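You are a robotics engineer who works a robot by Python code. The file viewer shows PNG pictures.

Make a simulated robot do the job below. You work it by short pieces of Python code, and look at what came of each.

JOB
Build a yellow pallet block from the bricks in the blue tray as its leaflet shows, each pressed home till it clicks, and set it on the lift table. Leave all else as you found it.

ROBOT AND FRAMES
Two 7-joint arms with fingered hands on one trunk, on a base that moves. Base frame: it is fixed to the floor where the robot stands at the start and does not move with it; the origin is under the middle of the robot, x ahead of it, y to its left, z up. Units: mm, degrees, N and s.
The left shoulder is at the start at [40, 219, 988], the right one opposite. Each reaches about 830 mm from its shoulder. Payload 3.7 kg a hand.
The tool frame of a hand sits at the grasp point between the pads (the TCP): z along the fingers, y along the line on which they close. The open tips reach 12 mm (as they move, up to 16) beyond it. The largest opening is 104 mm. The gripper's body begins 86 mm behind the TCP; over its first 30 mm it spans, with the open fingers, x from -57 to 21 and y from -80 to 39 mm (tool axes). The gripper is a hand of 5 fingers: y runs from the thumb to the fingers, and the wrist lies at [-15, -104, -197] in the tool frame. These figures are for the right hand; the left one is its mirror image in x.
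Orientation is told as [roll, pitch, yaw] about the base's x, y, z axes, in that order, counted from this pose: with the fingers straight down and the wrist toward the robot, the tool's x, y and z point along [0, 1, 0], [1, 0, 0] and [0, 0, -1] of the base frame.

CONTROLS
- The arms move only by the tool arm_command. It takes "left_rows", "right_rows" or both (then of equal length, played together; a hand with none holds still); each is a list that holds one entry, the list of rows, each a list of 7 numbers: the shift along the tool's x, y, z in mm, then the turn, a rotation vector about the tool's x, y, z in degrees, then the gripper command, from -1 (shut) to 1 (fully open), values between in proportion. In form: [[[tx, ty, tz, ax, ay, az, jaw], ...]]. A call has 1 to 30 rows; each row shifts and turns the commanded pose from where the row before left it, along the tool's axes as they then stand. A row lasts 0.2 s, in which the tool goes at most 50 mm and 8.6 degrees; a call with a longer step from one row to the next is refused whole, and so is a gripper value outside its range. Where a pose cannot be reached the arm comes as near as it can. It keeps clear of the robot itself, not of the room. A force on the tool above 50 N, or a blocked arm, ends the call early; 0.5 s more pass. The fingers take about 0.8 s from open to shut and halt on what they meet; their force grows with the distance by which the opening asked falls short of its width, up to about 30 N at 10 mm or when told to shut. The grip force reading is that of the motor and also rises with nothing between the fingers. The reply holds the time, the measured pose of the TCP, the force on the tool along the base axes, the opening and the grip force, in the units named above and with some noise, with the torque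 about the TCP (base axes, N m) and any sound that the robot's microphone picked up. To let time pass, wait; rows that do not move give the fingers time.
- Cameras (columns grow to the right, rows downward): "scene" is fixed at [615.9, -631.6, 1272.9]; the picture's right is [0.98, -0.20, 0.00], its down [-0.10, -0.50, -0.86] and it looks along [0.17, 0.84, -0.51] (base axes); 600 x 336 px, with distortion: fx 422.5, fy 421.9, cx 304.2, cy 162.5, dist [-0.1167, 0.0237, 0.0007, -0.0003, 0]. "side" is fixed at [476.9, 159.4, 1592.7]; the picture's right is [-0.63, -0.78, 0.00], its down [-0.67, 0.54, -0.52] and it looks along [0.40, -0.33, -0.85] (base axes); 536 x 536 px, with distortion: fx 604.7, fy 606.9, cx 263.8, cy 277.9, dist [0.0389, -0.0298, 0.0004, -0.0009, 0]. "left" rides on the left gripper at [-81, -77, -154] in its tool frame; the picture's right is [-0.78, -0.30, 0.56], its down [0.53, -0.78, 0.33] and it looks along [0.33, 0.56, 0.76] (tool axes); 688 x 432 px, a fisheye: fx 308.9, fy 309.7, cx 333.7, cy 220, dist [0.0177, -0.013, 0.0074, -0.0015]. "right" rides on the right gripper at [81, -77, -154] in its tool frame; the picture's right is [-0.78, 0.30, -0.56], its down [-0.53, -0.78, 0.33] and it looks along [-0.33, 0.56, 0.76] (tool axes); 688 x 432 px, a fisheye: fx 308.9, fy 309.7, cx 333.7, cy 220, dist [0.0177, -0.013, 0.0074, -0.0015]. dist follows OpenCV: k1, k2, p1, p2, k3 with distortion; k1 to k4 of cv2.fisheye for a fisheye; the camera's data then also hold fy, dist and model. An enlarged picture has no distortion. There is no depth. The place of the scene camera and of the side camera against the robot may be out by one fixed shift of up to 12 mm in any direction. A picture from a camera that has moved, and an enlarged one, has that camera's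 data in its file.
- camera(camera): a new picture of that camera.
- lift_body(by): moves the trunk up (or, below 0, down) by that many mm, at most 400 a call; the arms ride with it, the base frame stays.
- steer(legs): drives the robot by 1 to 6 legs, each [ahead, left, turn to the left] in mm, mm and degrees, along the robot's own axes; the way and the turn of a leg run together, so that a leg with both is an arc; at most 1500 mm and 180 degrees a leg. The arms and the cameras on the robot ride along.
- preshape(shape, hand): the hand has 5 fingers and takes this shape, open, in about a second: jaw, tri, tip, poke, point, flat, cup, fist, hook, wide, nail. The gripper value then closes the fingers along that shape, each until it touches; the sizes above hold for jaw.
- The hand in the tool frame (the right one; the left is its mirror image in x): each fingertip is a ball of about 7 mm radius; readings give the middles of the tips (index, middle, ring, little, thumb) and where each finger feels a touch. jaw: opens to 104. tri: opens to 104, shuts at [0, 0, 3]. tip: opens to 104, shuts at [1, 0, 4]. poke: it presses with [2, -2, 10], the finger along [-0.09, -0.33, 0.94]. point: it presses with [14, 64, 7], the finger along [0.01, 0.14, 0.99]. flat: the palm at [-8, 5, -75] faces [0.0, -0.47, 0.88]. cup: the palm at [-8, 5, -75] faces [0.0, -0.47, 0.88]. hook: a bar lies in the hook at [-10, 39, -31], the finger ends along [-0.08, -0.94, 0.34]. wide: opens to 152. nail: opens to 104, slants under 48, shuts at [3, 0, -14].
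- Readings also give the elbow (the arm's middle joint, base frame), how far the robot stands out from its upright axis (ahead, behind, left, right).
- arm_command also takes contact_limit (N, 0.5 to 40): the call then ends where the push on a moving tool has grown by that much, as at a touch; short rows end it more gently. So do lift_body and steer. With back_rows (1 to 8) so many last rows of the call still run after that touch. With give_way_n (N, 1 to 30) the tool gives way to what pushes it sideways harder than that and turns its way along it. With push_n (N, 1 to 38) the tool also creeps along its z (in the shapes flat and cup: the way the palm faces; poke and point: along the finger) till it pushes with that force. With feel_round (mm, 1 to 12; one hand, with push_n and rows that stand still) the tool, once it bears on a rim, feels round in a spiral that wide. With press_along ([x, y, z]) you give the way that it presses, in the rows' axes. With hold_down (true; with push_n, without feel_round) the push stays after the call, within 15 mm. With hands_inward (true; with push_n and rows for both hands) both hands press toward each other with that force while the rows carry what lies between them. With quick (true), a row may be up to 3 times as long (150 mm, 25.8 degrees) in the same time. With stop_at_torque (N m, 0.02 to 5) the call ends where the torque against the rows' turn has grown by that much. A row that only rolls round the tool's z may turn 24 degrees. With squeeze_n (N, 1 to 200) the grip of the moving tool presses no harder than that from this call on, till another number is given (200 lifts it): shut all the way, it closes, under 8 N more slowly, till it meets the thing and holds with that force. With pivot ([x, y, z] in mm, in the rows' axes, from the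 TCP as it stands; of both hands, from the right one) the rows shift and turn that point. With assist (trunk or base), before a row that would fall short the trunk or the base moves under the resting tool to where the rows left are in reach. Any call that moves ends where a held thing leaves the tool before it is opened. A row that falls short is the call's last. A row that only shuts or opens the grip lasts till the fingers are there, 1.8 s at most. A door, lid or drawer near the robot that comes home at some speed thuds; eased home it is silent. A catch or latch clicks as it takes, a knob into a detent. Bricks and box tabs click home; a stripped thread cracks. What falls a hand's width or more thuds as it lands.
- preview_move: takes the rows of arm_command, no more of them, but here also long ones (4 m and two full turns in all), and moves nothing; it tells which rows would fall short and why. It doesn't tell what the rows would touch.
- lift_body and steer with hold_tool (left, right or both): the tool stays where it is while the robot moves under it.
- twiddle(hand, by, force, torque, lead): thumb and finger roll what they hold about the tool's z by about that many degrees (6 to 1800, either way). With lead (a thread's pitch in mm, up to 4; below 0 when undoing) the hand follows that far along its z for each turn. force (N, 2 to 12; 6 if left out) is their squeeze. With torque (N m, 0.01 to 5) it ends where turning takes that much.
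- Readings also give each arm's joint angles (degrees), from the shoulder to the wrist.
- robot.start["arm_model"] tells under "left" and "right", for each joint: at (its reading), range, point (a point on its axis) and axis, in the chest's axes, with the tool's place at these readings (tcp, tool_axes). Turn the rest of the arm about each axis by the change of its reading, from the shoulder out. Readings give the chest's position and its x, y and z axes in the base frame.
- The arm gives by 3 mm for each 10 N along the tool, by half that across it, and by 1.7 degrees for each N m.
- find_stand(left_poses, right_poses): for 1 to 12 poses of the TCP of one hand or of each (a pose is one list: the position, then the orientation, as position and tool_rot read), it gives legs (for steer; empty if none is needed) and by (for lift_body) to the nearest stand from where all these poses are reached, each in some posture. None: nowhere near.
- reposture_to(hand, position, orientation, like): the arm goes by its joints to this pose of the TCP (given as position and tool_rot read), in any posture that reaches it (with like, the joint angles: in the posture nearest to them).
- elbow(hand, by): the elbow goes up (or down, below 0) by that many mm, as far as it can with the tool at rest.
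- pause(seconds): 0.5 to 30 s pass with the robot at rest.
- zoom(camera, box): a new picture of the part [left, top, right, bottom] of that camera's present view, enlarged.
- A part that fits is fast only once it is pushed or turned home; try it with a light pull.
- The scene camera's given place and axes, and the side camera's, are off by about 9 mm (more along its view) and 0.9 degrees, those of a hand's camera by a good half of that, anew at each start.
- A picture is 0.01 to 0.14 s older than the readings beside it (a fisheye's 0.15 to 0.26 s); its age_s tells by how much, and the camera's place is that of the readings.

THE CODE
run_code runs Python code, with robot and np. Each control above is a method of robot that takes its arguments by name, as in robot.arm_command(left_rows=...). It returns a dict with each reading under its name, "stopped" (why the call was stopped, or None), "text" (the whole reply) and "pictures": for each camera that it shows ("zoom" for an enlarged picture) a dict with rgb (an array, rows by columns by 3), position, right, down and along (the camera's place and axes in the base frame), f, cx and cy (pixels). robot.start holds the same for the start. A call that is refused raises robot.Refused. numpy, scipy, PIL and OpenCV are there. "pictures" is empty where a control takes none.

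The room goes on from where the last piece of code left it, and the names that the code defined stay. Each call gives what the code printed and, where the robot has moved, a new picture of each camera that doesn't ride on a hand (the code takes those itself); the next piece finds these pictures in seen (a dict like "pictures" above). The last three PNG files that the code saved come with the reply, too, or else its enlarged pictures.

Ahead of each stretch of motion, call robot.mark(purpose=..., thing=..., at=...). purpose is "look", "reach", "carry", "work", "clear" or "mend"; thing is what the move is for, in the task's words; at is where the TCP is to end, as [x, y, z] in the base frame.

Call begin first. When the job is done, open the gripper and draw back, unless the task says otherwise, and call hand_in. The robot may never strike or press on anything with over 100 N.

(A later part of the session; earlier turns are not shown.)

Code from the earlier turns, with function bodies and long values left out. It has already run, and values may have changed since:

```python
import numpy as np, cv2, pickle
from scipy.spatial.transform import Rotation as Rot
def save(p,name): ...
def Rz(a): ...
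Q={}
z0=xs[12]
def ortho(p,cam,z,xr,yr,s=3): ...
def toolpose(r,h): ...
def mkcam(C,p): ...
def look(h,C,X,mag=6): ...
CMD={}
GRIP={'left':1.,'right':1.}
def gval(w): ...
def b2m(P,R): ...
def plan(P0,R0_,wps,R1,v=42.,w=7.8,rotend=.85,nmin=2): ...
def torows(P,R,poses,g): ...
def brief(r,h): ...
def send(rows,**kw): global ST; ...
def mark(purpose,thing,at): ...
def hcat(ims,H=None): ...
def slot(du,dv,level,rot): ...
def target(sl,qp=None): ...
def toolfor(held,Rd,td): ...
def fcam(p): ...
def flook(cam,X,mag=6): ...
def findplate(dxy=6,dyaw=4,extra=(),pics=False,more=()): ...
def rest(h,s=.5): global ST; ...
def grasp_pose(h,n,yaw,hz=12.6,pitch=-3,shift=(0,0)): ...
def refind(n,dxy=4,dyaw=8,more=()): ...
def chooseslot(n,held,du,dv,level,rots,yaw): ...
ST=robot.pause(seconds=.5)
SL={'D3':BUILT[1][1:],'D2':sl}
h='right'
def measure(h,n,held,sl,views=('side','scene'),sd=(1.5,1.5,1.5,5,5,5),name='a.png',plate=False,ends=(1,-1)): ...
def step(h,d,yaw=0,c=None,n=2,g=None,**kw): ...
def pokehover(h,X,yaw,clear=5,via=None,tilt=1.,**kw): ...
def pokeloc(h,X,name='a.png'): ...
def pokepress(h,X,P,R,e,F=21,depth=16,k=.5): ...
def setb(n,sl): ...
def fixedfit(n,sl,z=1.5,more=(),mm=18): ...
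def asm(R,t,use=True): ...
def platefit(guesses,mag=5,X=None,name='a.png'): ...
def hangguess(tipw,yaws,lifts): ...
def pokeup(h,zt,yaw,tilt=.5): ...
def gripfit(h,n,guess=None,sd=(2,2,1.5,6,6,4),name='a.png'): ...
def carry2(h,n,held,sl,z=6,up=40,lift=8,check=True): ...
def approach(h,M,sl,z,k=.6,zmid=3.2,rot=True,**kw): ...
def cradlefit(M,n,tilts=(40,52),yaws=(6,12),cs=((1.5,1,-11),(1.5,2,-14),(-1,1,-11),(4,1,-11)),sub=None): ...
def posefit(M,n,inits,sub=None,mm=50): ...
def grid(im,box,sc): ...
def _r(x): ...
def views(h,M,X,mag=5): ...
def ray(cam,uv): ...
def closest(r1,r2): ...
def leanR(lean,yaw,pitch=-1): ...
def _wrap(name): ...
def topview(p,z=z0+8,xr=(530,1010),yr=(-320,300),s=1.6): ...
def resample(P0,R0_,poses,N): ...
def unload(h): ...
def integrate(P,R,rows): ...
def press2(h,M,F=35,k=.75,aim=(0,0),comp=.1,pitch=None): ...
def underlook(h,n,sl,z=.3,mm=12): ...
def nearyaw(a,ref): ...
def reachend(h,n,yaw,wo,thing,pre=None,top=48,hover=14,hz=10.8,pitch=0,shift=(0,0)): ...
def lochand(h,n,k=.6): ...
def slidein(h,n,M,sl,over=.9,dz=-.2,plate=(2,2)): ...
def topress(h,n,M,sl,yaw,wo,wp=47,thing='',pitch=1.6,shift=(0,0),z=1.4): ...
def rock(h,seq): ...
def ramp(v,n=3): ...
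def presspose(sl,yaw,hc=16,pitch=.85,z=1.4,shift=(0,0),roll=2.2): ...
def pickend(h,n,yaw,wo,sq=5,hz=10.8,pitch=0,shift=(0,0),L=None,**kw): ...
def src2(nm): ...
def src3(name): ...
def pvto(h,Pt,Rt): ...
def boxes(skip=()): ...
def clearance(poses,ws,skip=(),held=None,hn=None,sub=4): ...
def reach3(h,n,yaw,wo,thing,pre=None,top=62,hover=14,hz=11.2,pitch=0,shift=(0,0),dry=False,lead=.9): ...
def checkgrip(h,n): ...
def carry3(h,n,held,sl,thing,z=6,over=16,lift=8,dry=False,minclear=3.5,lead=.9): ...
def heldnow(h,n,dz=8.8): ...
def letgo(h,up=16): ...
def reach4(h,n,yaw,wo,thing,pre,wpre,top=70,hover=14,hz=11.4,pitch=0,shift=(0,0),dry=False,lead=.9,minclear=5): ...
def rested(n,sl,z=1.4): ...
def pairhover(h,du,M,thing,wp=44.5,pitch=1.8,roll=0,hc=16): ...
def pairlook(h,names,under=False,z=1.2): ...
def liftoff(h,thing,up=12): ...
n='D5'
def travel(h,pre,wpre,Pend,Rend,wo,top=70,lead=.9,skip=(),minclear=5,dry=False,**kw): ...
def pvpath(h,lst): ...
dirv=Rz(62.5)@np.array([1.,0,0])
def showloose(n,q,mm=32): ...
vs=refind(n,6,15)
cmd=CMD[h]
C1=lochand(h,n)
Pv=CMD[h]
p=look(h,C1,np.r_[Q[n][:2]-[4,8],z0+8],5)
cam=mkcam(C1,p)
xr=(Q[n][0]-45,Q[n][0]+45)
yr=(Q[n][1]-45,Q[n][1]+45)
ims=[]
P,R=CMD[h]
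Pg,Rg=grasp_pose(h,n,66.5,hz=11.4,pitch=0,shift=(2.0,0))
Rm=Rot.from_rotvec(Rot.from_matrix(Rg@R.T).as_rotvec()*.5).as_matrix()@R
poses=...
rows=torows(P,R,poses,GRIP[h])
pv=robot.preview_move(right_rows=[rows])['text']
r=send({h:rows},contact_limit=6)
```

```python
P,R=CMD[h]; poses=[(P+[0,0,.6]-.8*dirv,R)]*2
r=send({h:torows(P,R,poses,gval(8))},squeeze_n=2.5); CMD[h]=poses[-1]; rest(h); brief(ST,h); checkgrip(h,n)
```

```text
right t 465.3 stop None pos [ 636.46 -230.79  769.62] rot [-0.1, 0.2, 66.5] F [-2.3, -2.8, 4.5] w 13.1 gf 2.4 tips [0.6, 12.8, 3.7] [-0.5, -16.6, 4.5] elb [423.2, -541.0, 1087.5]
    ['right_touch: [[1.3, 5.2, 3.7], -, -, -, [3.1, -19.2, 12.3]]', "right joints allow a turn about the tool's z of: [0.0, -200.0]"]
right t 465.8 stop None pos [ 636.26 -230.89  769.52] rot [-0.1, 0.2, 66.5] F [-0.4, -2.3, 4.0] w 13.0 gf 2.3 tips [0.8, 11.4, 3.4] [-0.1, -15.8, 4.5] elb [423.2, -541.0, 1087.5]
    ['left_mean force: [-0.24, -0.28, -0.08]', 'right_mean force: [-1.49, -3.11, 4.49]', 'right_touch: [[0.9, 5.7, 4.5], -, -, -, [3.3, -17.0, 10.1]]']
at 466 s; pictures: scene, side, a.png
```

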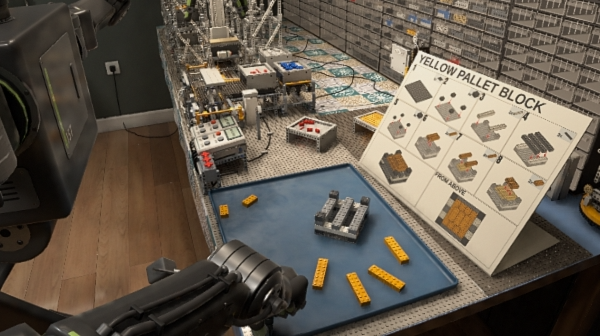

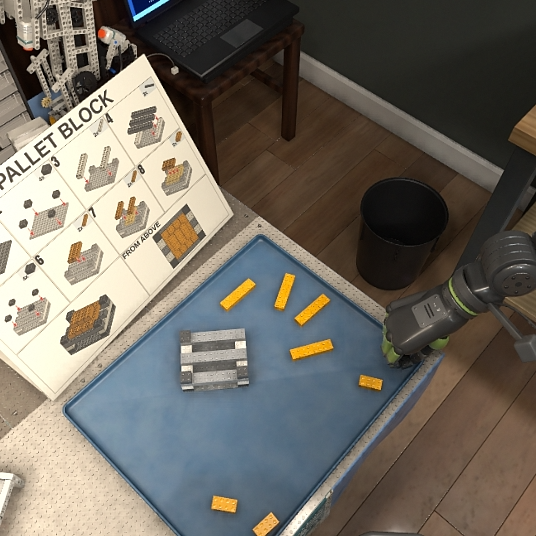

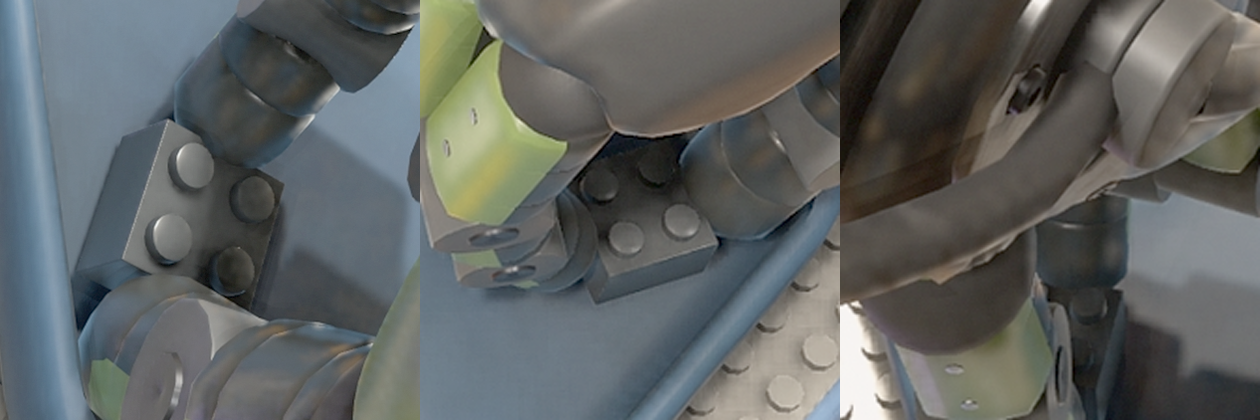

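```python
held=heldnow(h,n,dz=8.5); held=(held[0],np.array([1.8,-.8,12.3]))
sl=chooseslot(n,held,-40,-32,3,(0,90,180,270),Q['P'][2]-90)
Rd,td=target(sl); Pt,Rt=toolfor(held,Rd,td+[0,0,6.5]); P,R=CMD[h]; top=Pt[2]+16
pre=[(P+[0,0,z],R) for z in (1.5,3.5,6.5,14)]; P2=pre[-1][0]
poses=pre+plan(P2,R,[np.r_[P[:2],top-5],np.r_[P[:2]*.9+Pt[:2]*.1,top+8],np.r_[Pt[:2]*.9+P[:2]*.1,top+4],np.r_[Pt[:2],top-3],Pt],Rt)
print(clearance(poses[3:],13,skip=(n,),held=held,hn=n)); rows=torows(P,R,poses,GRIP[h])
pv=robot.preview_move(right_rows=[rows])['text']; assert pv.startswith('every'),pv
mark('carry','dark 2x2 corner brick (fourth)',toolfor(held,Rd,td)[0])
r=send({h:rows}); CMD[h]=poses[-1] if not r['stopped'] else b2m(*toolpose(r,h)); rest(h)
M=measure(h,n,held,sl,sd=(2,2,2,8,8,8),plate=(2,2))
```

```text
[(28.7, 'Y4a'), (32.6, 'Y4a'), (37.2, 'Y4a'), (41.5, 'Y4a'), (44.4, 'Y4a'), (43.6, 'Y8d'), (43.2, 'Y8d'), (43.7, 'Y8d'), (43.9, 'Y8d'), (43.2, 'Y8d'), (37.4, 'G2'), (21.5, 'G2'), (14.1, 'G2'), (9.2, 'G2'), (4.8, 'G2')]
right t 470.8 stop None pos [816.29 -60.82 807.23] rot [-0.2, 0.3, -34.7] F [0.5, 0.4, -0.3] w 12.5 gf 2.2 tips [1.5, 12.7, 3.9] [-0.3, -14.5, 2.8] elb [641.8, -298.7, 1059.0]
    ['right_touch: [[0.8, 8.0, 3.5], -, -, -, [0.0, -8.3, 2.8]]', "right joints allow a turn about the tool's z of: [90.0, -200.0]"]
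plate [812.03  -8.56  56.6 ] moved [ 0.1   0.16 -0.02] inl 0.83 4008
tool [816.3  -60.4  806.93] [ -0.2    0.29 -34.67] err [-0.03  1.27 -0.2 ] read-vis [-0.31 -0.23  0.2 ] inl 0.68 2368 [0.1  0.08 0.05]
brick off (u,v,z) [-0.64  0.42  5.74] rot [ 2.51 -0.23  1.75] (plate axes) inl 0.75 [('right', 79, 97), ('scene', 86, 107)] sd [0.03 0.06 0.06 0.39 0.37 0.21] slip [-0.41 -1.55 -0.56  1.55  1.9   1.62]
   tips in brick [array([-12.85,  -0.56,   9.46]), array([14.43, -0.2 ,  9.51])] F [-0.3, -0.6, 0.03]
at 471 s; pictures: scene, side, a.png
```

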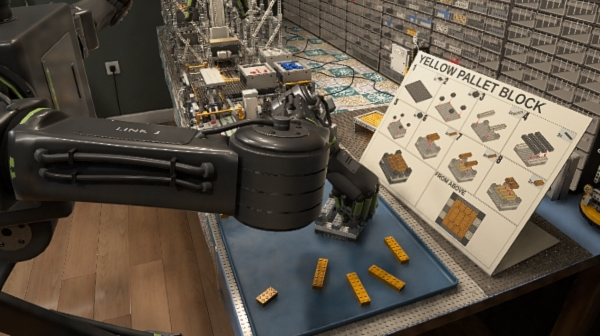

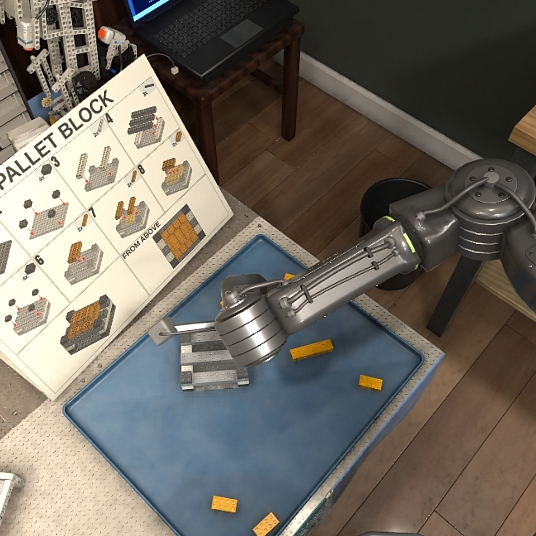

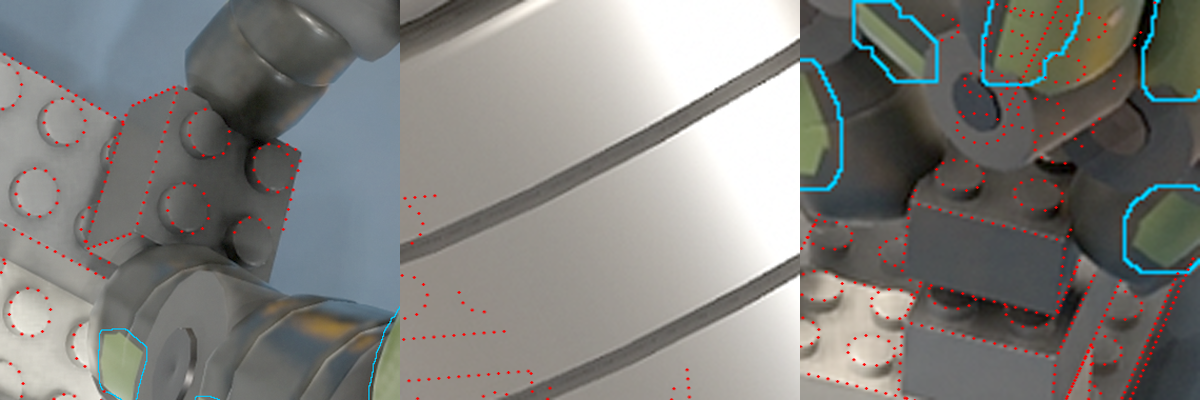

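```python
r=approach(h,M,sl,.7,k=.6)
M=measure(h,n,M['held'],sl,views=('scene',),sd=(1.5,1.5,1.5,4,4,4),plate=(1.5,1.5))
```

```text
right t 472.2 stop None pos [816.29 -58.83 802.13] rot [-0.2, -2.3, -36.5] F [0.3, -0.5, 0.7] w 12.5 gf 2.3 tips [1.5, 12.7, 3.9] [-0.3, -14.5, 2.8] elb [645.4, -289.4, 1054.3]
    ['right_touch: [[0.2, 7.8, 3.8], -, -, -, [-0.5, -7.6, 2.6]]', "right joints allow a turn about the tool's z of: [80.0, -90.0]"]
plate [812.02  -8.57  56.62] moved [-0.01 -0.    0.02] inl 0.82 3574
tool [815.4  -58.81 802.54] [ -0.22  -2.25 -36.45] err [-1.15  0.93  0.63] read-vis [ 0.6   0.08 -0.5 ] inl 0.69 2295 [0.08 0.07 0.04]
brick off (u,v,z) [0.41 1.36 1.74] rot [-0.55 -1.56  0.37] (plate axes) inl 0.72 [('right', 86, 98), ('scene', 89, 106)] sd [0.03 0.06 0.06 0.34 0.39 0.21] slip [ 0.13  0.06  0.41  0.95 -1.26  0.41]
   tips in brick [array([-12.81,  -0.45,   8.93]), array([14.47, -0.3 ,  9.23])] F [-0.36, 0.06, 1.14]
at 473 s; pictures: scene, side, a.png
```

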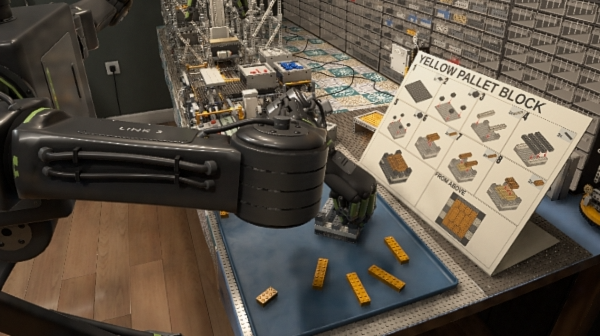

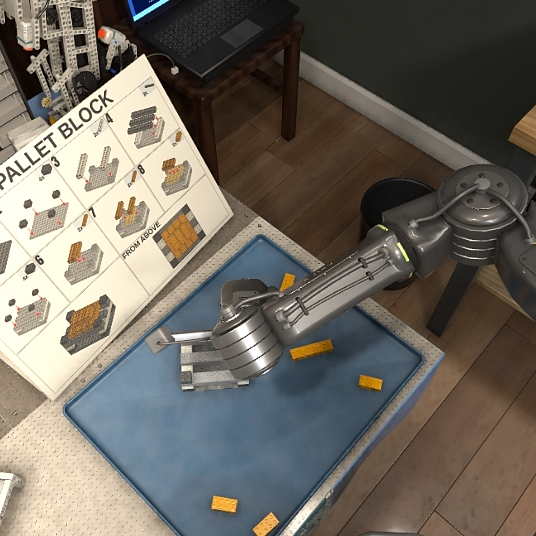

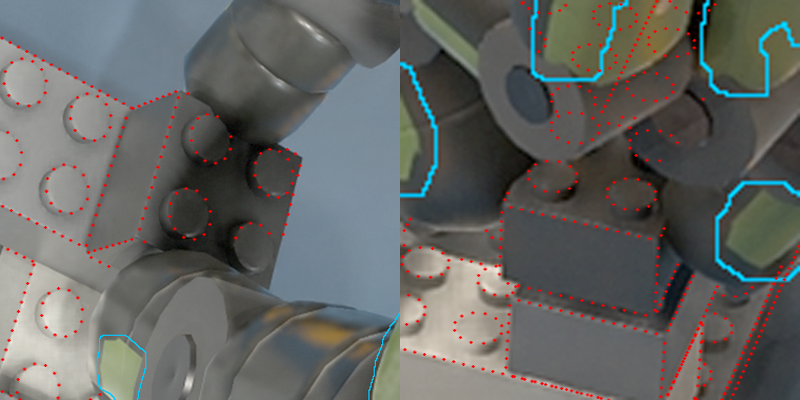

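```python
step(h,[-.5,-1.9,-.4],n=3)
M=measure(h,n,M['held'],sl,views=('scene',),sd=(1.5,1.5,1.5,4,4,4),plate=(1.5,1.5))
```

```text
right t 473.6 stop None pos [816.6  -60.93 801.73] rot [-0.3, -2.2, -36.5] F [-0.8, 0.5, 1.0] w 12.6 gf 2.5 tips [1.5, 12.7, 3.9] [-0.3, -14.5, 2.8] elb [643.2, -287.9, 1053.8]
    ['right_touch: [[0.7, 7.6, 3.2], -, -, -, [0.2, -8.0, 3.5]]', "right joints allow a turn about the tool's z of: [90.0, -90.0]"]
plate [812.12  -9.12  57.  ] moved [ 0.1  -0.55  0.38] inl 0.82 3578
tool [817.03 -60.46 802.28] [ -0.22  -2.2  -36.44] err [-0.83  0.74  0.78] read-vis [-0.23 -0.66 -0.55] inl 0.7 2200 [0.09 0.08 0.05]
brick off (u,v,z) [0.03 0.01 1.28] rot [-0.51 -1.56  0.36] (plate axes) inl 0.6 [('right', 87, 96), ('scene', 86, 100)] sd [0.03 0.06 0.07 0.32 0.37 0.2 ] slip [-0.27  0.07 -0.2  -0.   -0.01  0.37]
   tips in brick [array([-13.09,  -0.46,   9.13]), array([13.44,  0.16,  9.68])] F [-0.35, 0.74, 0.68]
at 474 s; pictures: scene, side, a.png
```

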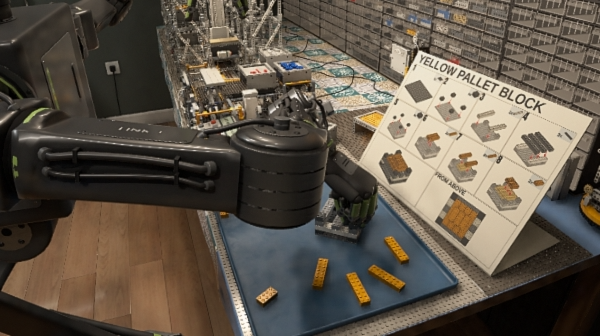

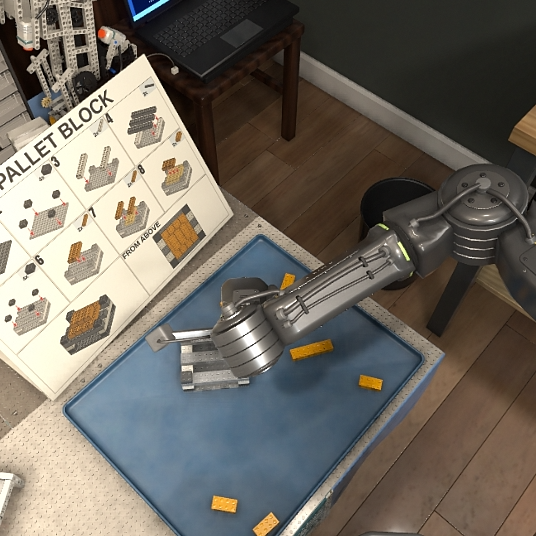

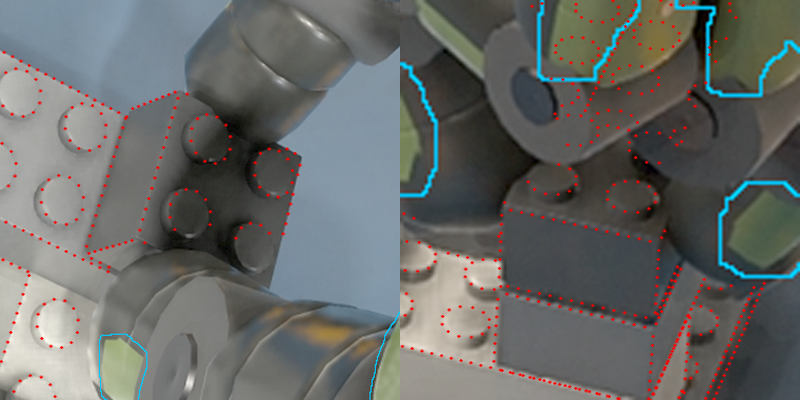

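```python
rested('D5',sl)
pairhover(h,-40,M,'the two near dark 2x2 corner bricks')
findplate(2,2); N=pairlook(h,['D5','D8'])
```

```text
[(10.1, 'D5'), (8.0, 'D5'), (6.3, 'D5'), (5.2, 'D5')]
right t 476.9 stop None pos [788.67 -46.24 818.91] rot [-0.2, 1.5, -32.9] F [0.5, 0.5, 0.0] w 41.9 gf 0.0 tips [0.6, 29.3, 4.4] [-0.6, -29.9, 3.7] elb [639.8, -295.5, 1062.1]
    ["right joints allow a turn about the tool's z of: [80.0, -250.0]"]
plate [812.08  -9.11  57.03] moved [-0.03  0.01  0.03] inl 0.82 4354
tool [789.49 -46.35 818.95] [ -0.15   1.53 -32.88] err [-1.   -0.59  0.35] inl 0.72 3457
D5 off [-0.11 -0.05  1.28] rot [-0.15 -0.15  0.44] inl 0.73 [(104, 126), (122, 129)] tip [-2.9   1.52 25.44]
D8 off [-0.13  0.03  1.35] rot [-0.24  1.78  0.19] inl 0.81 [(113, 122), (116, 127)] tip [-4.19 -3.32 27.72]
at 478 s; pictures: scene, side, a.png
```

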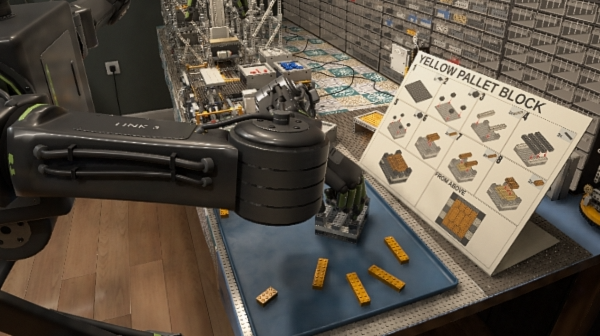

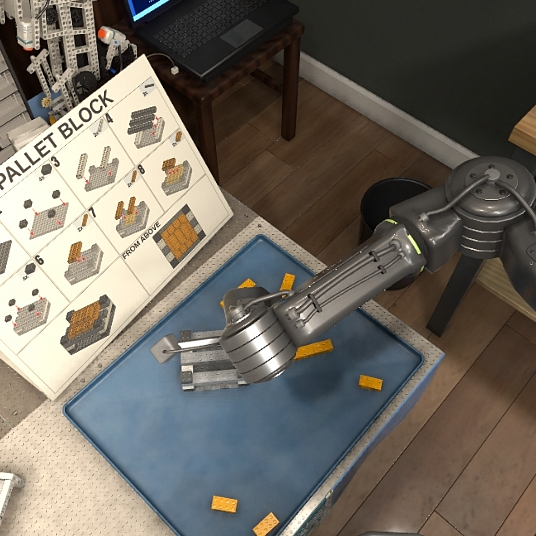

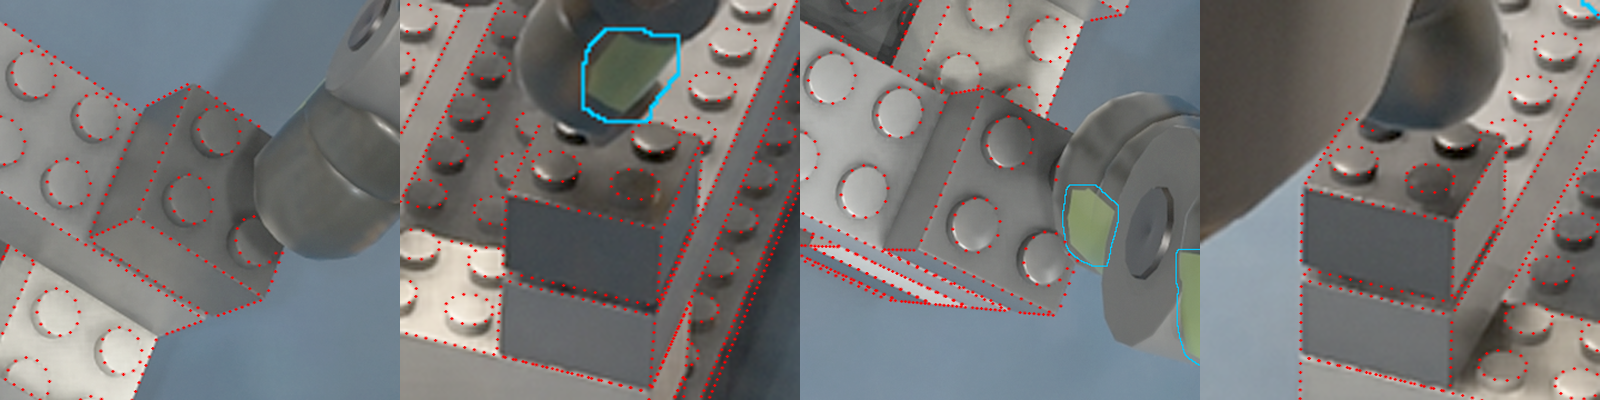

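```python
Mp=dict(P=N['P'],R=N['R'],Rb=np.eye(3),tb=target(slot(-40,0,3,0))[1]+[0,0,1.2])
ok=press2(h,Mp,40,k=.7,aim=(-2.0,-.3)); print(ok)
findplate(1.5,1.5); N=pairlook(h,['D5','D8'],under=True,z=.5)
```

```text
>>> arm_command heard: click, click
right t 479.8 stop None pos [788.28 -43.85 809.51] rot [1.2, -0.3, -33.0] F [-1.0, -1.2, 44.1] w 46.1 gf 0.0 tips [0.2, 30.4, 3.0] [-0.8, -30.4, 2.3] elb [640.9, -294.7, 1051.2]
    ['right_touch: [[2.0, 31.2, 11.6], -, -, -, [1.6, -33.0, 10.7]]', "right joints allow a turn about the tool's z of: [80.0, -90.0]", 'heard: click, click']
F uvz [-1.55  0.19 44.1 ] T [-0.37 -0.09  0.01]
True
plate [812.06  -9.14  57.05] moved [-0.02 -0.03  0.02] inl 0.82 3790
tool [788.97 -44.28 809.84] [  1.15  -0.08 -33.02] err [ 2.13  1.57 24.89] inl 0.73 3341
D5 off [-0.16 -0.04  0.04] rot [0.15 0.54 0.3 ] inl 0.75 [(77, 86), (110, 113)] tip [-1.83  1.86 18.56]
D8 off [-0.2  -0.01  0.04] rot [-0.54  0.31  0.07] inl 0.8 [(86, 95), (95, 97)] tip [-2.77 -1.34 19.15]
at 480 s; pictures: scene, side, a.png
```

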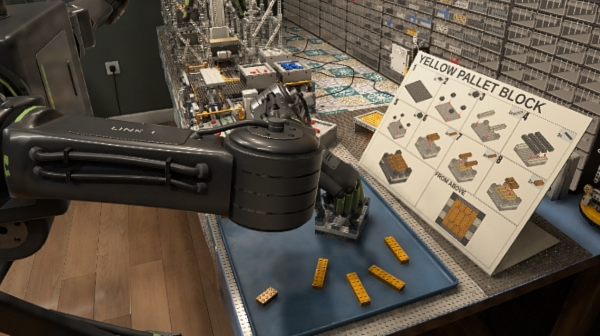

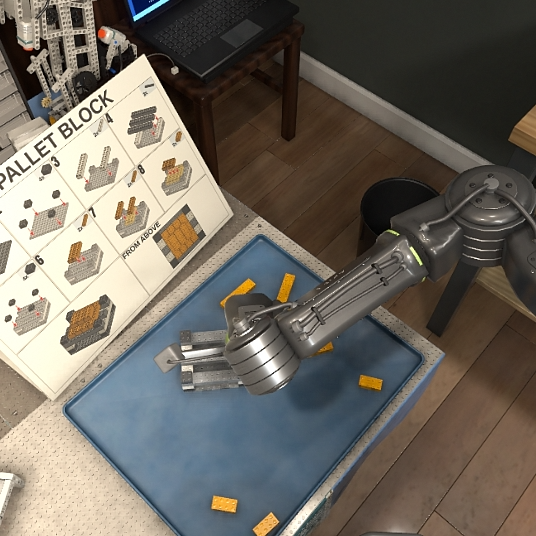

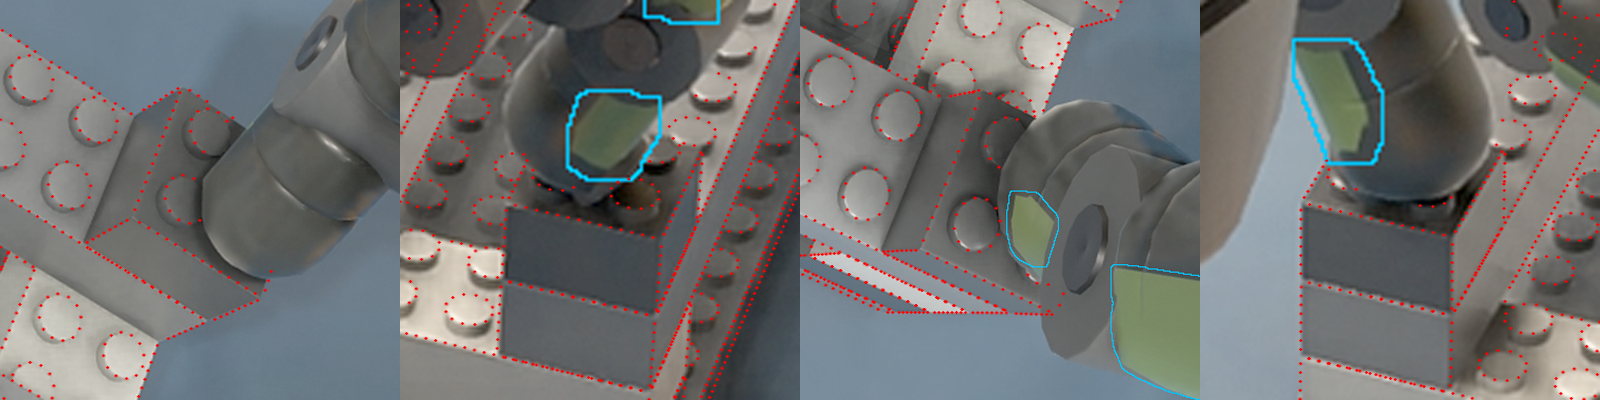

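```python
setb('D5',SL['D5']); setb('D8',SL['D8'])
liftoff(h,'the two near dark 2x2 corner bricks'); findplate(8,4)
for m in ['Y8a','Y8b','Y8c','Y8d']: refind(m,2,2)
xr=(690,930); yr=(-260,-60); s=4.2; ims=[]
for cam in ('scene',):
    p=flook(cam,np.array([810,-175,z0+9]),3.2)
    im=np.ascontiguousarray(ortho(p,fcam(p),z0+9,xr,yr,s))
    for m in ['Y8a','Y8b','Y8c','Y8d']:
        for d in (-41,41):
            c=Q[m][:2]+(Rz(Q[m][2])@[d,0,0])[:2]; cv2.circle(im,(int((yr[1]-c[1])*s),int((xr[1]-c[0])*s)),int(7*s),(255,0,0),1)
    ims.append(im)
p=flook('side',np.array([810,-175,z0+9]),3.)
im=np.ascontiguousarray(ortho(p,fcam(p),z0+9,xr,yr,s))
for m in ['Y8a','Y8b','Y8c','Y8d']:
    for d in (-41,41):
        c=Q[m][:2]+(Rz(Q[m][2])@[d,0,0])[:2]; cv2.circle(im,(int((yr[1]-c[1])*s),int((xr[1]-c[0])*s)),int(7*s),(255,0,0),1)
save(hcat(ims+[im]),'a.png')
for m in ['Y8a','Y8b','Y8c','Y8d']:
    for y_ in (Q[m][2],Q[m][2]-180):
        Pg,Rg=grasp_pose(h,m,y_,hz=11,pitch=0); print(m,round(y_),pvpath(h,[(Pg+[0,0,50],Rg),(Pg,Rg)]))
```

```text
right t 480.9 stop None pos [786.87 -45.54 820.61] rot [0.0, 1.9, -32.8] F [-1.0, 0.1, -0.1] w 42.4 gf 0.0 tips [0.7, 29.3, 4.7] [0.3, -30.1, 3.2] elb [644.9, -295.5, 1065.6]
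    ["right joints allow a turn about the tool's z of: [80.0, -250.0]"]
plate [812.07  -9.1   57.02] moved [ 0.01  0.03 -0.03] inl 0.81 4470
Y8a [ 883.86 -106.31   96.9 ] moved [ 0.12  0.16 -0.06] 0.88 598
Y8b [ 841.44 -168.03  123.82] moved [ 0.06  0.14 -0.1 ] 0.87 647
Y8c [ 788.95 -180.7    94.81] moved [ 0.12  0.14 -0.08] 0.79 603
Y8d [ 738.15 -134.98   67.67] moved [ 0.11  0.2  -0.01] 0.87 721
Y8a 97 every row is in reach
Y8a -83 every row is in reach
Y8b 124 every row is in reach
Y8b -56 every row is in reach
Y8c 95 every row is in reach
Y8c -85 every row is in reach
Y8d 68 every row is in reach
Y8d -112 right hand would fall short: row 14 (row 14: joint 3, 7 at its end (1 is at the shoulder); short by 11.0 mm and 1.0 degrees; another posture of the arm reaches the last pose; with assist the robot looks for a p
at 481 s; pictures: scene, side, a.png
```

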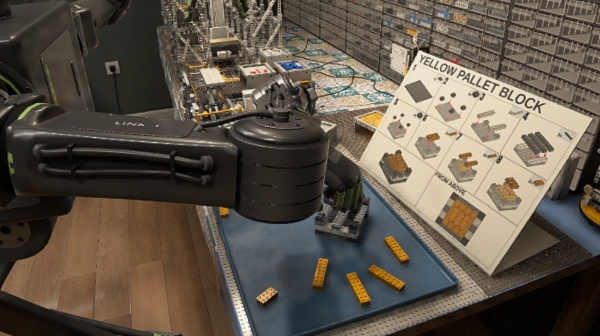

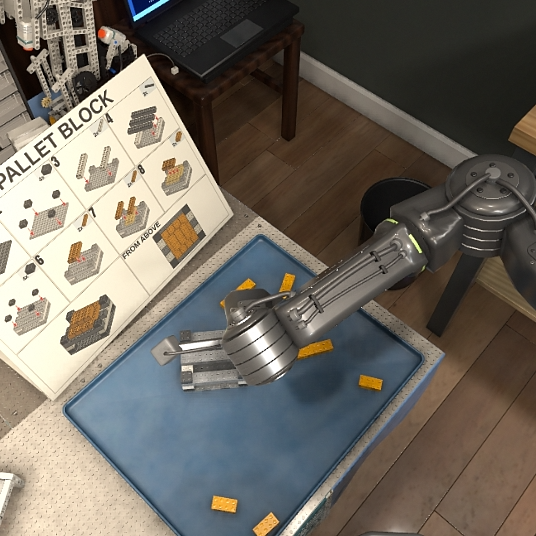

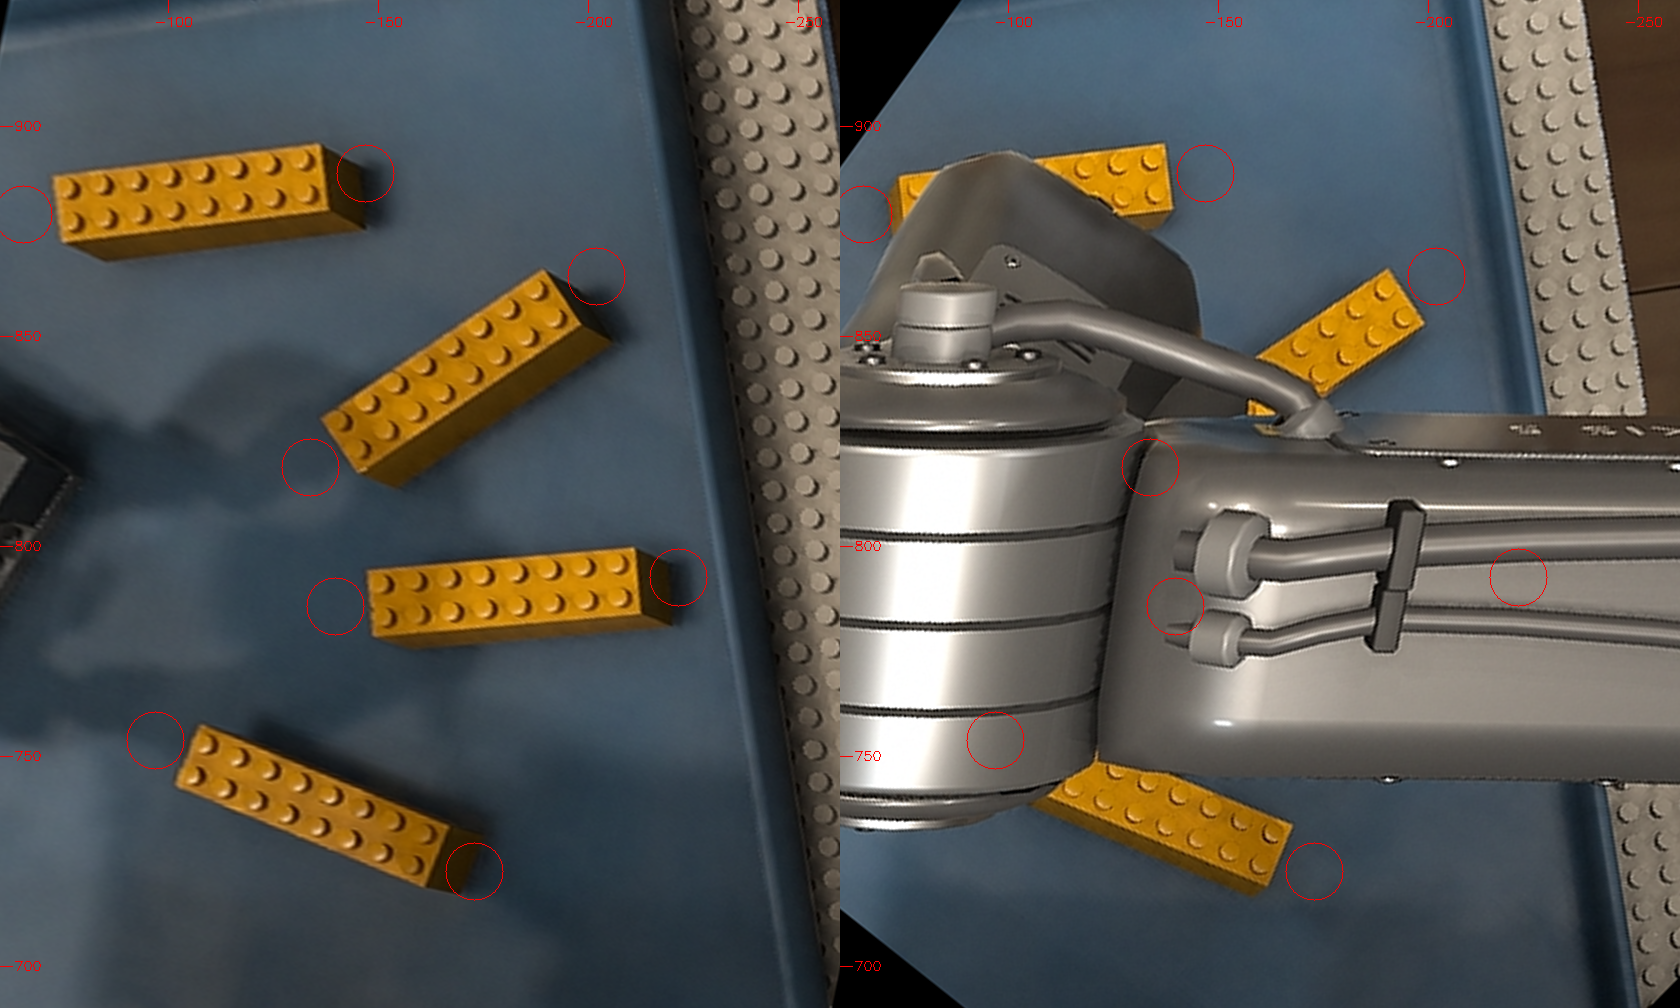

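```python
n='Y8b'; yw=Q[n][2]-180; P,R=CMD[h]
reach4(h,n,yw,73,'first yellow 2x8 brick',[(P+[0,0,5],R)],44.5,hz=11.2)
C1=lochand(h,n)
```

```text
clear [(16.3, 'D5'), (24.4, 'D5'), (36.4, 'D5'), (38.0, 'D5'), (38.7, 'Y8c'), (25.9, 'Y8c'), (22.3, 'Y8c')]
right t 482.8 stop None pos [ 841.2  -168.52  783.21] rot [-0.1, 0.1, -55.8] F [-0.1, 0.2, -0.4] w 77.1 gf 0.1 tips [-0.1, 43.6, 4.5] [-0.2, -45.0, 3.2] elb [625.4, -348.2, 1049.2]
    ["right joints allow a turn about the tool's z of: [100.0, -90.0]"]
tool [ 841.67 -167.71  782.85] [ -0.1    0.1  -55.75] err [0.24 0.32 1.32] inl 0.86 ['Y8a'] [-2  1] reading-vision [-0.67 -0.71  0.35]
tips in brick [array([-43.46,  -0.59,  21.95]), array([45.14,  0.17, 23.4 ])]
at 483 s; pictures: scene, side, a.png
```

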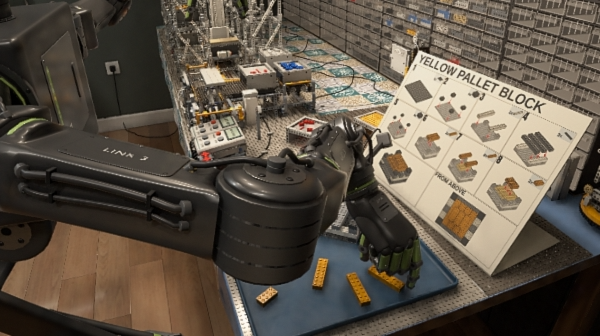

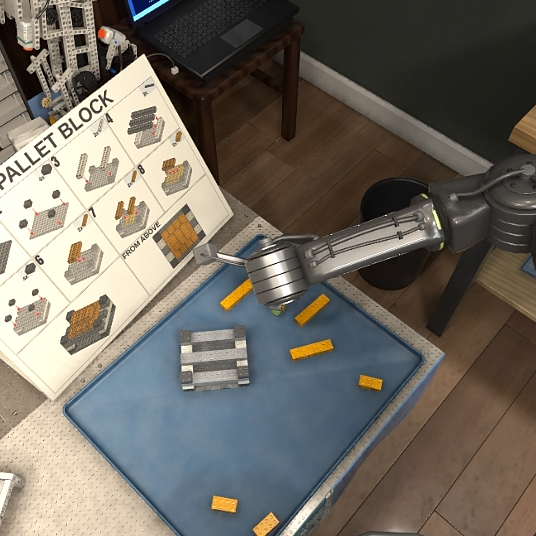

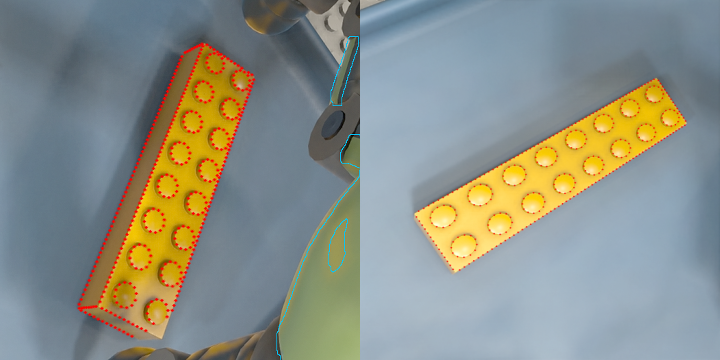

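```python
held=pickend(h,n,yw,73,hz=11.3); checkgrip(h,n); print(held[1])
```

```text
right t 486.1 stop None pos [ 841.1  -167.12  768.3 ] rot [-0.1, 0.1, -55.8] F [0.1, -1.1, 1.3] w 63.4 gf 5.1 tips [0.4, 37.9, 3.8] [-0.1, -37.0, 3.0] elb [625.0, -344.3, 1037.1]
    ['left_mean force: [-0.13, -0.16, -0.01]', 'right_mean force: [0.11, -0.33, 0.77]', 'right_touch: [[1.3, 34.6, 6.2], -, -, -, [0.6, -31.8, 2.6]]', "right joints allow a turn about the tool's z of: [90.0, -90.0]"]
right t 486.6 stop None pos [ 841.   -167.12  768.3 ] rot [-0.1, 0.1, -55.8] F [0.8, -0.9, 0.2] w 63.4 gf 5.7 tips [0.4, 37.9, 3.8] [-0.1, -37.0, 3.0] elb [625.0, -344.3, 1037.1]
    ['left_mean force: [0.13, 0.17, -0.56]', 'right_mean force: [0.35, -0.41, 0.95]', 'right_touch: [[0.6, 34.8, 5.6], -, -, -, [0.1, -31.0, 3.2]]']
[ 0.15  0.45 12.2 ]
at 487 s; pictures: scene, side, a.png
```

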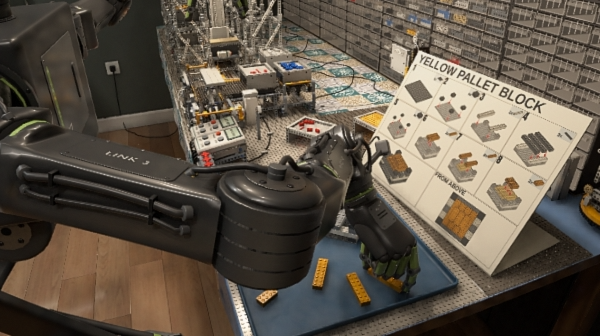

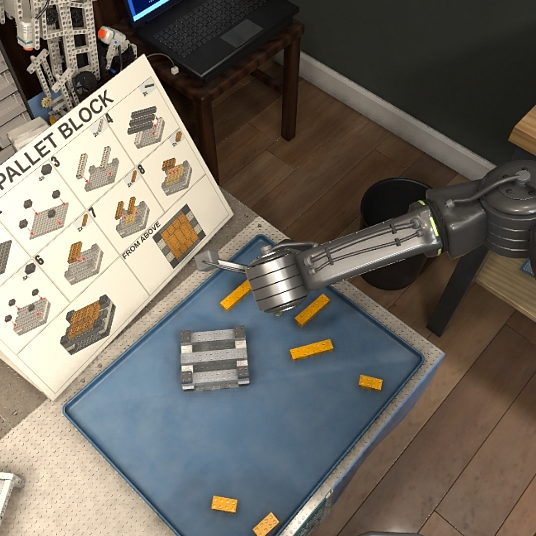

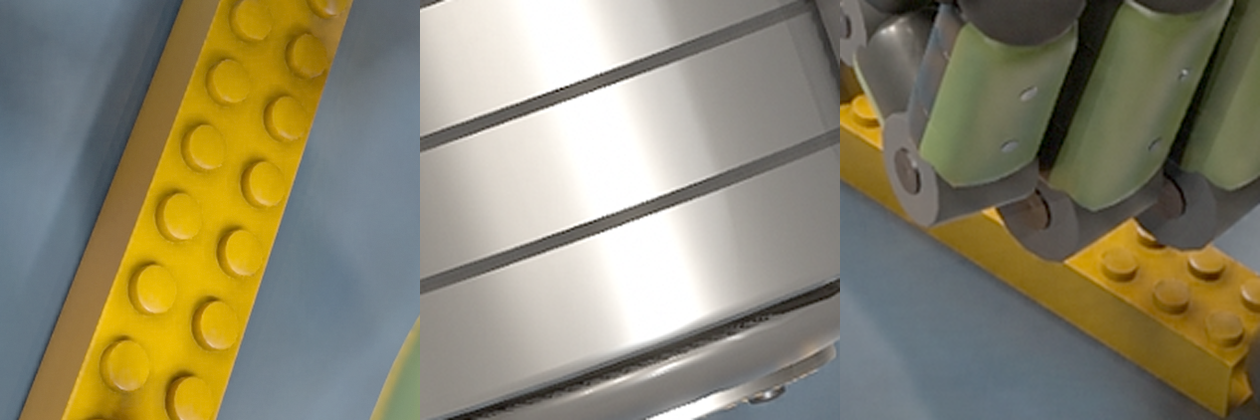

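```python
sl=chooseslot(n,held,8,0,3,(90,270),Q['P'][2]-90)
carry3(h,n,held,sl,'first yellow 2x8 brick',over=24)
M=measure(h,n,held,sl,sd=(2,2,2,6,6,6),plate=(2,2))
```

```text
clear [(22.7, 'Y8c'), (31.0, 'Y8c'), (18.6, 'D5'), (18.0, 'D5'), (16.4, 'D5'), (13.5, 'G3'), (4.3, 'G1')]
right t 488.8 stop None pos [814.35  -3.52 807.3 ] rot [-0.3, 0.0, -32.4] F [-0.3, -0.5, 0.1] w 63.2 gf 4.4 tips [0.4, 37.6, 3.7] [0.3, -38.4, 2.6] elb [644.5, -245.2, 1060.4]
    ['right_touch: [[-0.3, 33.0, 3.3], -, -, -, [-0.6, -31.6, 2.2]]', "right joints allow a turn about the tool's z of: [80.0, -180.0]"]
plate [812.07  -9.1   57.02] moved [-0.  0.  0.] inl 0.77 3586
tool [815.21  -3.34 808.31] [ -0.08   0.25 -32.35] err [-0.77 -1.07  1.78] read-vis [ 0.03 -1.08 -0.81] inl 0.75 3289 [0.07 0.05 0.05]
brick off (u,v,z) [-0.91  0.19  7.38] rot [ 0.02 -0.05  0.03] (plate axes) inl 0.72 [('right', 263, 377), ('right', 298, 377), ('scene', 354, 363)] sd [0.01 0.02 0.02 0.1  0.08 0.04] slip [ 0.13  0.39 -0.41 -0.06 -0.17 -0.18]
   tips in brick [array([-37.27,  -0.25,   8.76]), array([38.72,  0.65, 10.16])] F [0.26, -0.21, -0.16]
at 489 s; pictures: scene, side, a.png
```

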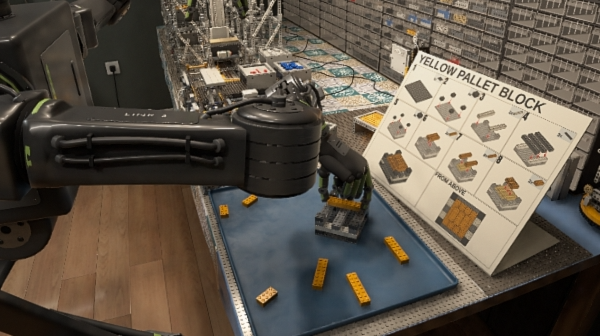

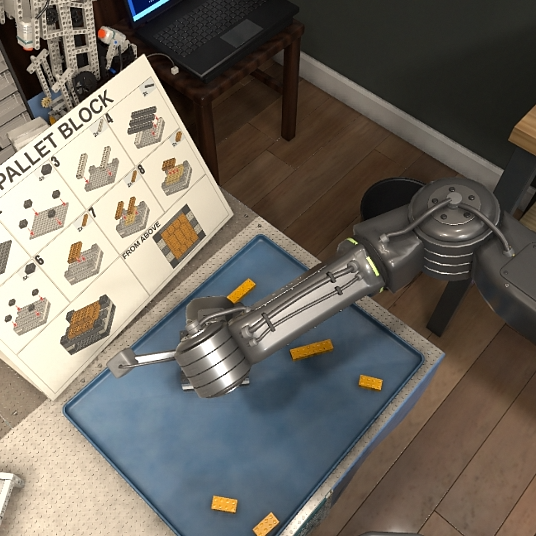

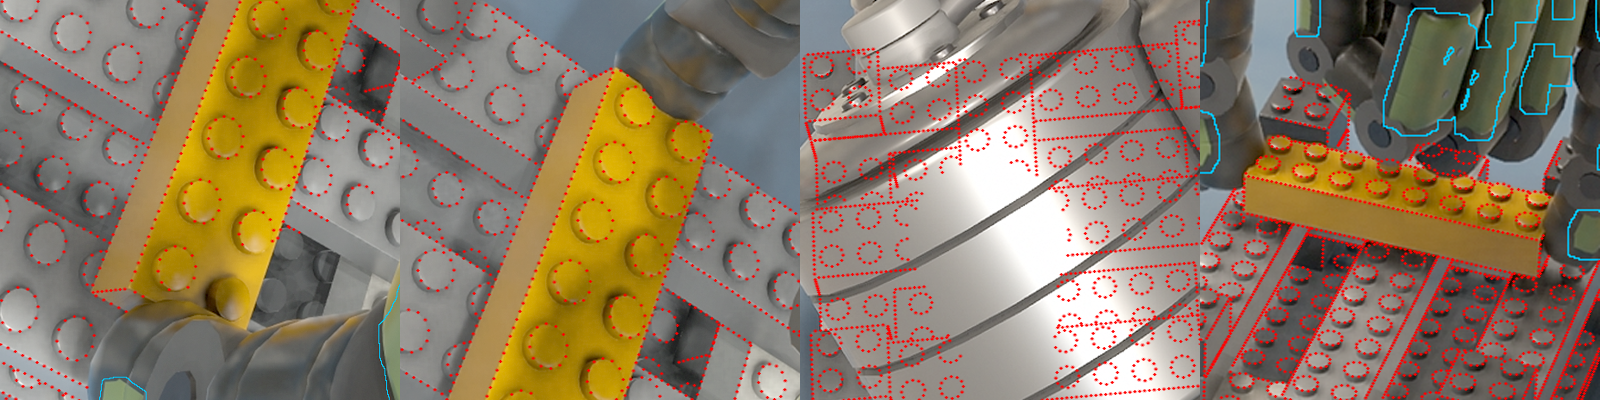

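```python
r=approach(h,M,sl,.2,k=.6)
M=measure(h,n,M['held'],sl,views=('scene',),sd=(1.5,1.5,1.5,3,3,3),plate=(1.5,1.5))
```

```text
right t 490.4 stop None pos [815.35  -2.13 799.4 ] rot [0.0, 0.2, -32.5] F [0.1, -0.8, 3.3] w 63.2 gf 4.9 tips [0.4, 37.6, 3.7] [0.3, -38.4, 2.6] elb [645.7, -246.0, 1056.0]
    ['right_touch: [[-1.2, 33.2, 4.5], -, -, -, [-0.2, -31.3, 3.0]]', "right joints allow a turn about the tool's z of: [80.0, -90.0]"]
plate [812.07  -9.09  57.03] moved [-0.    0.01  0.01] inl 0.77 3342
tool [814.68  -2.12 801.57] [  0.01   0.13 -32.37] err [-1.19  0.55  0.43] read-vis [ 0.77  0.09 -2.27] inl 0.74 3226 [0.06 0.05 0.05]
brick off (u,v,z) [-0.25  1.39  1.66] rot [ 0.1  -0.24 -0.06] (plate axes) inl 0.71 [('right', 260, 374), ('right', 300, 374), ('scene', 336, 363)] sd [0.01 0.02 0.02 0.1  0.08 0.03] slip [-0.14 -0.02  1.03  0.19  0.11 -0.05]
   tips in brick [array([-37.36,  -0.39,   7.85]), array([38.63,  0.58,  9.01])] F [0.07, -0.48, 3.77]
at 491 s; pictures: scene, side, a.png
```

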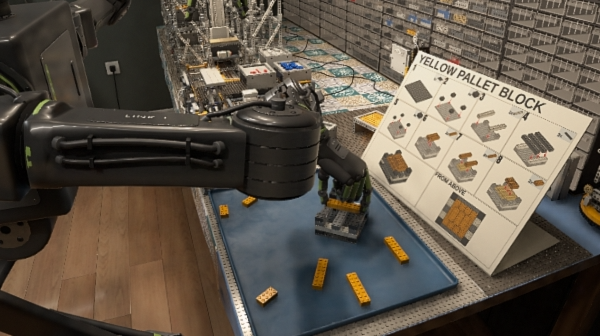

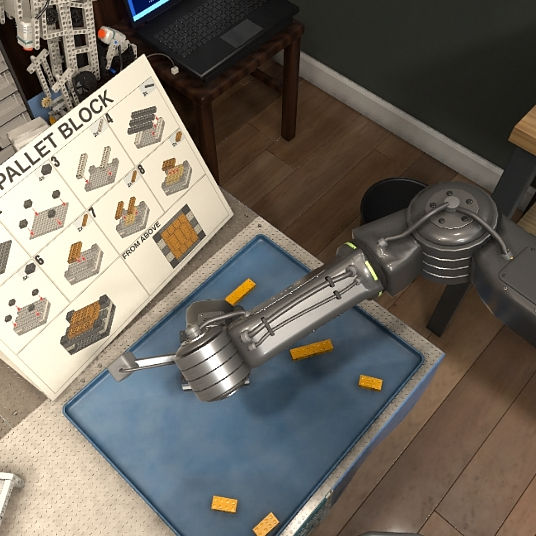

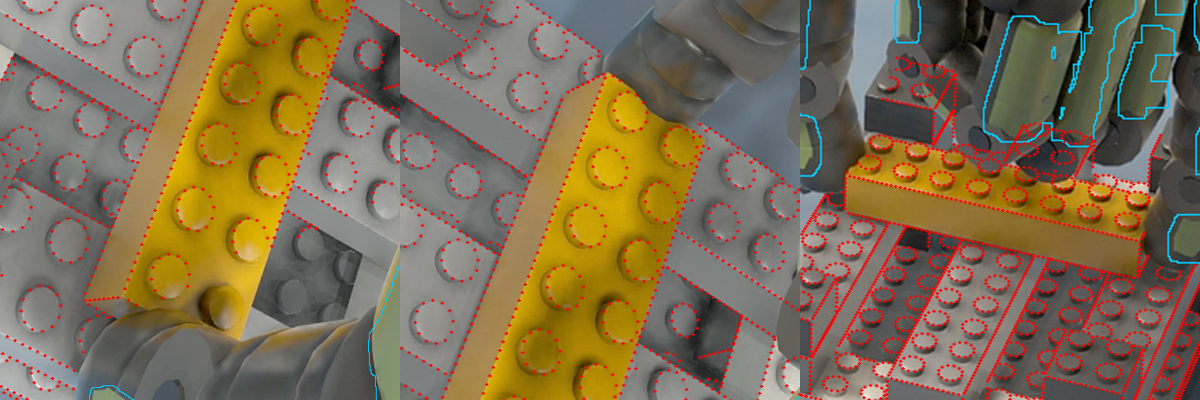

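```python
step(h,[.4,-2.1,.5],n=3)
M=measure(h,n,M['held'],sl,views=('scene',),sd=(1.5,1.5,1.5,3,3,3),plate=(2,2))
```

```text
right t 491.9 stop None pos [816.35  -2.63 801.4 ] rot [-0.1, 0.2, -32.5] F [-0.9, 0.1, 1.7] w 60.8 gf 5.3 tips [0.4, 37.6, 3.7] [0.3, -38.4, 2.6] elb [644.4, -246.4, 1053.3]
    ['right_touch: [[0.1, 32.4, 4.9], -, -, -, [-1.1, -31.7, 3.5]]', "right joints allow a turn about the tool's z of: [80.0, -180.0]"]
plate [812.12  -9.08  57.04] moved [0.05 0.01 0.01] inl 0.76 3368
tool [816.56  -2.3  801.12] [ -0.06   0.17 -32.45] err [-1.29  1.18 -0.52] read-vis [-0.31 -0.33  0.28] inl 0.76 3218 [0.06 0.04 0.04]
brick off (u,v,z) [0.1  0.03 1.45] rot [0.22 0.49 0.11] (plate axes) inl 0.67 [('right', 254, 370), ('right', 298, 370), ('scene', 341, 362)] sd [0.01 0.02 0.02 0.1  0.08 0.04] slip [-0.45 -0.21  0.23 -0.51  0.44  0.25]
   tips in brick [array([-37.62,  -0.61,   7.69]), array([38.38,  0.05,  8.71])] F [-0.66, 0.07, 2.15]
at 492 s; pictures: scene, side, a.png
```

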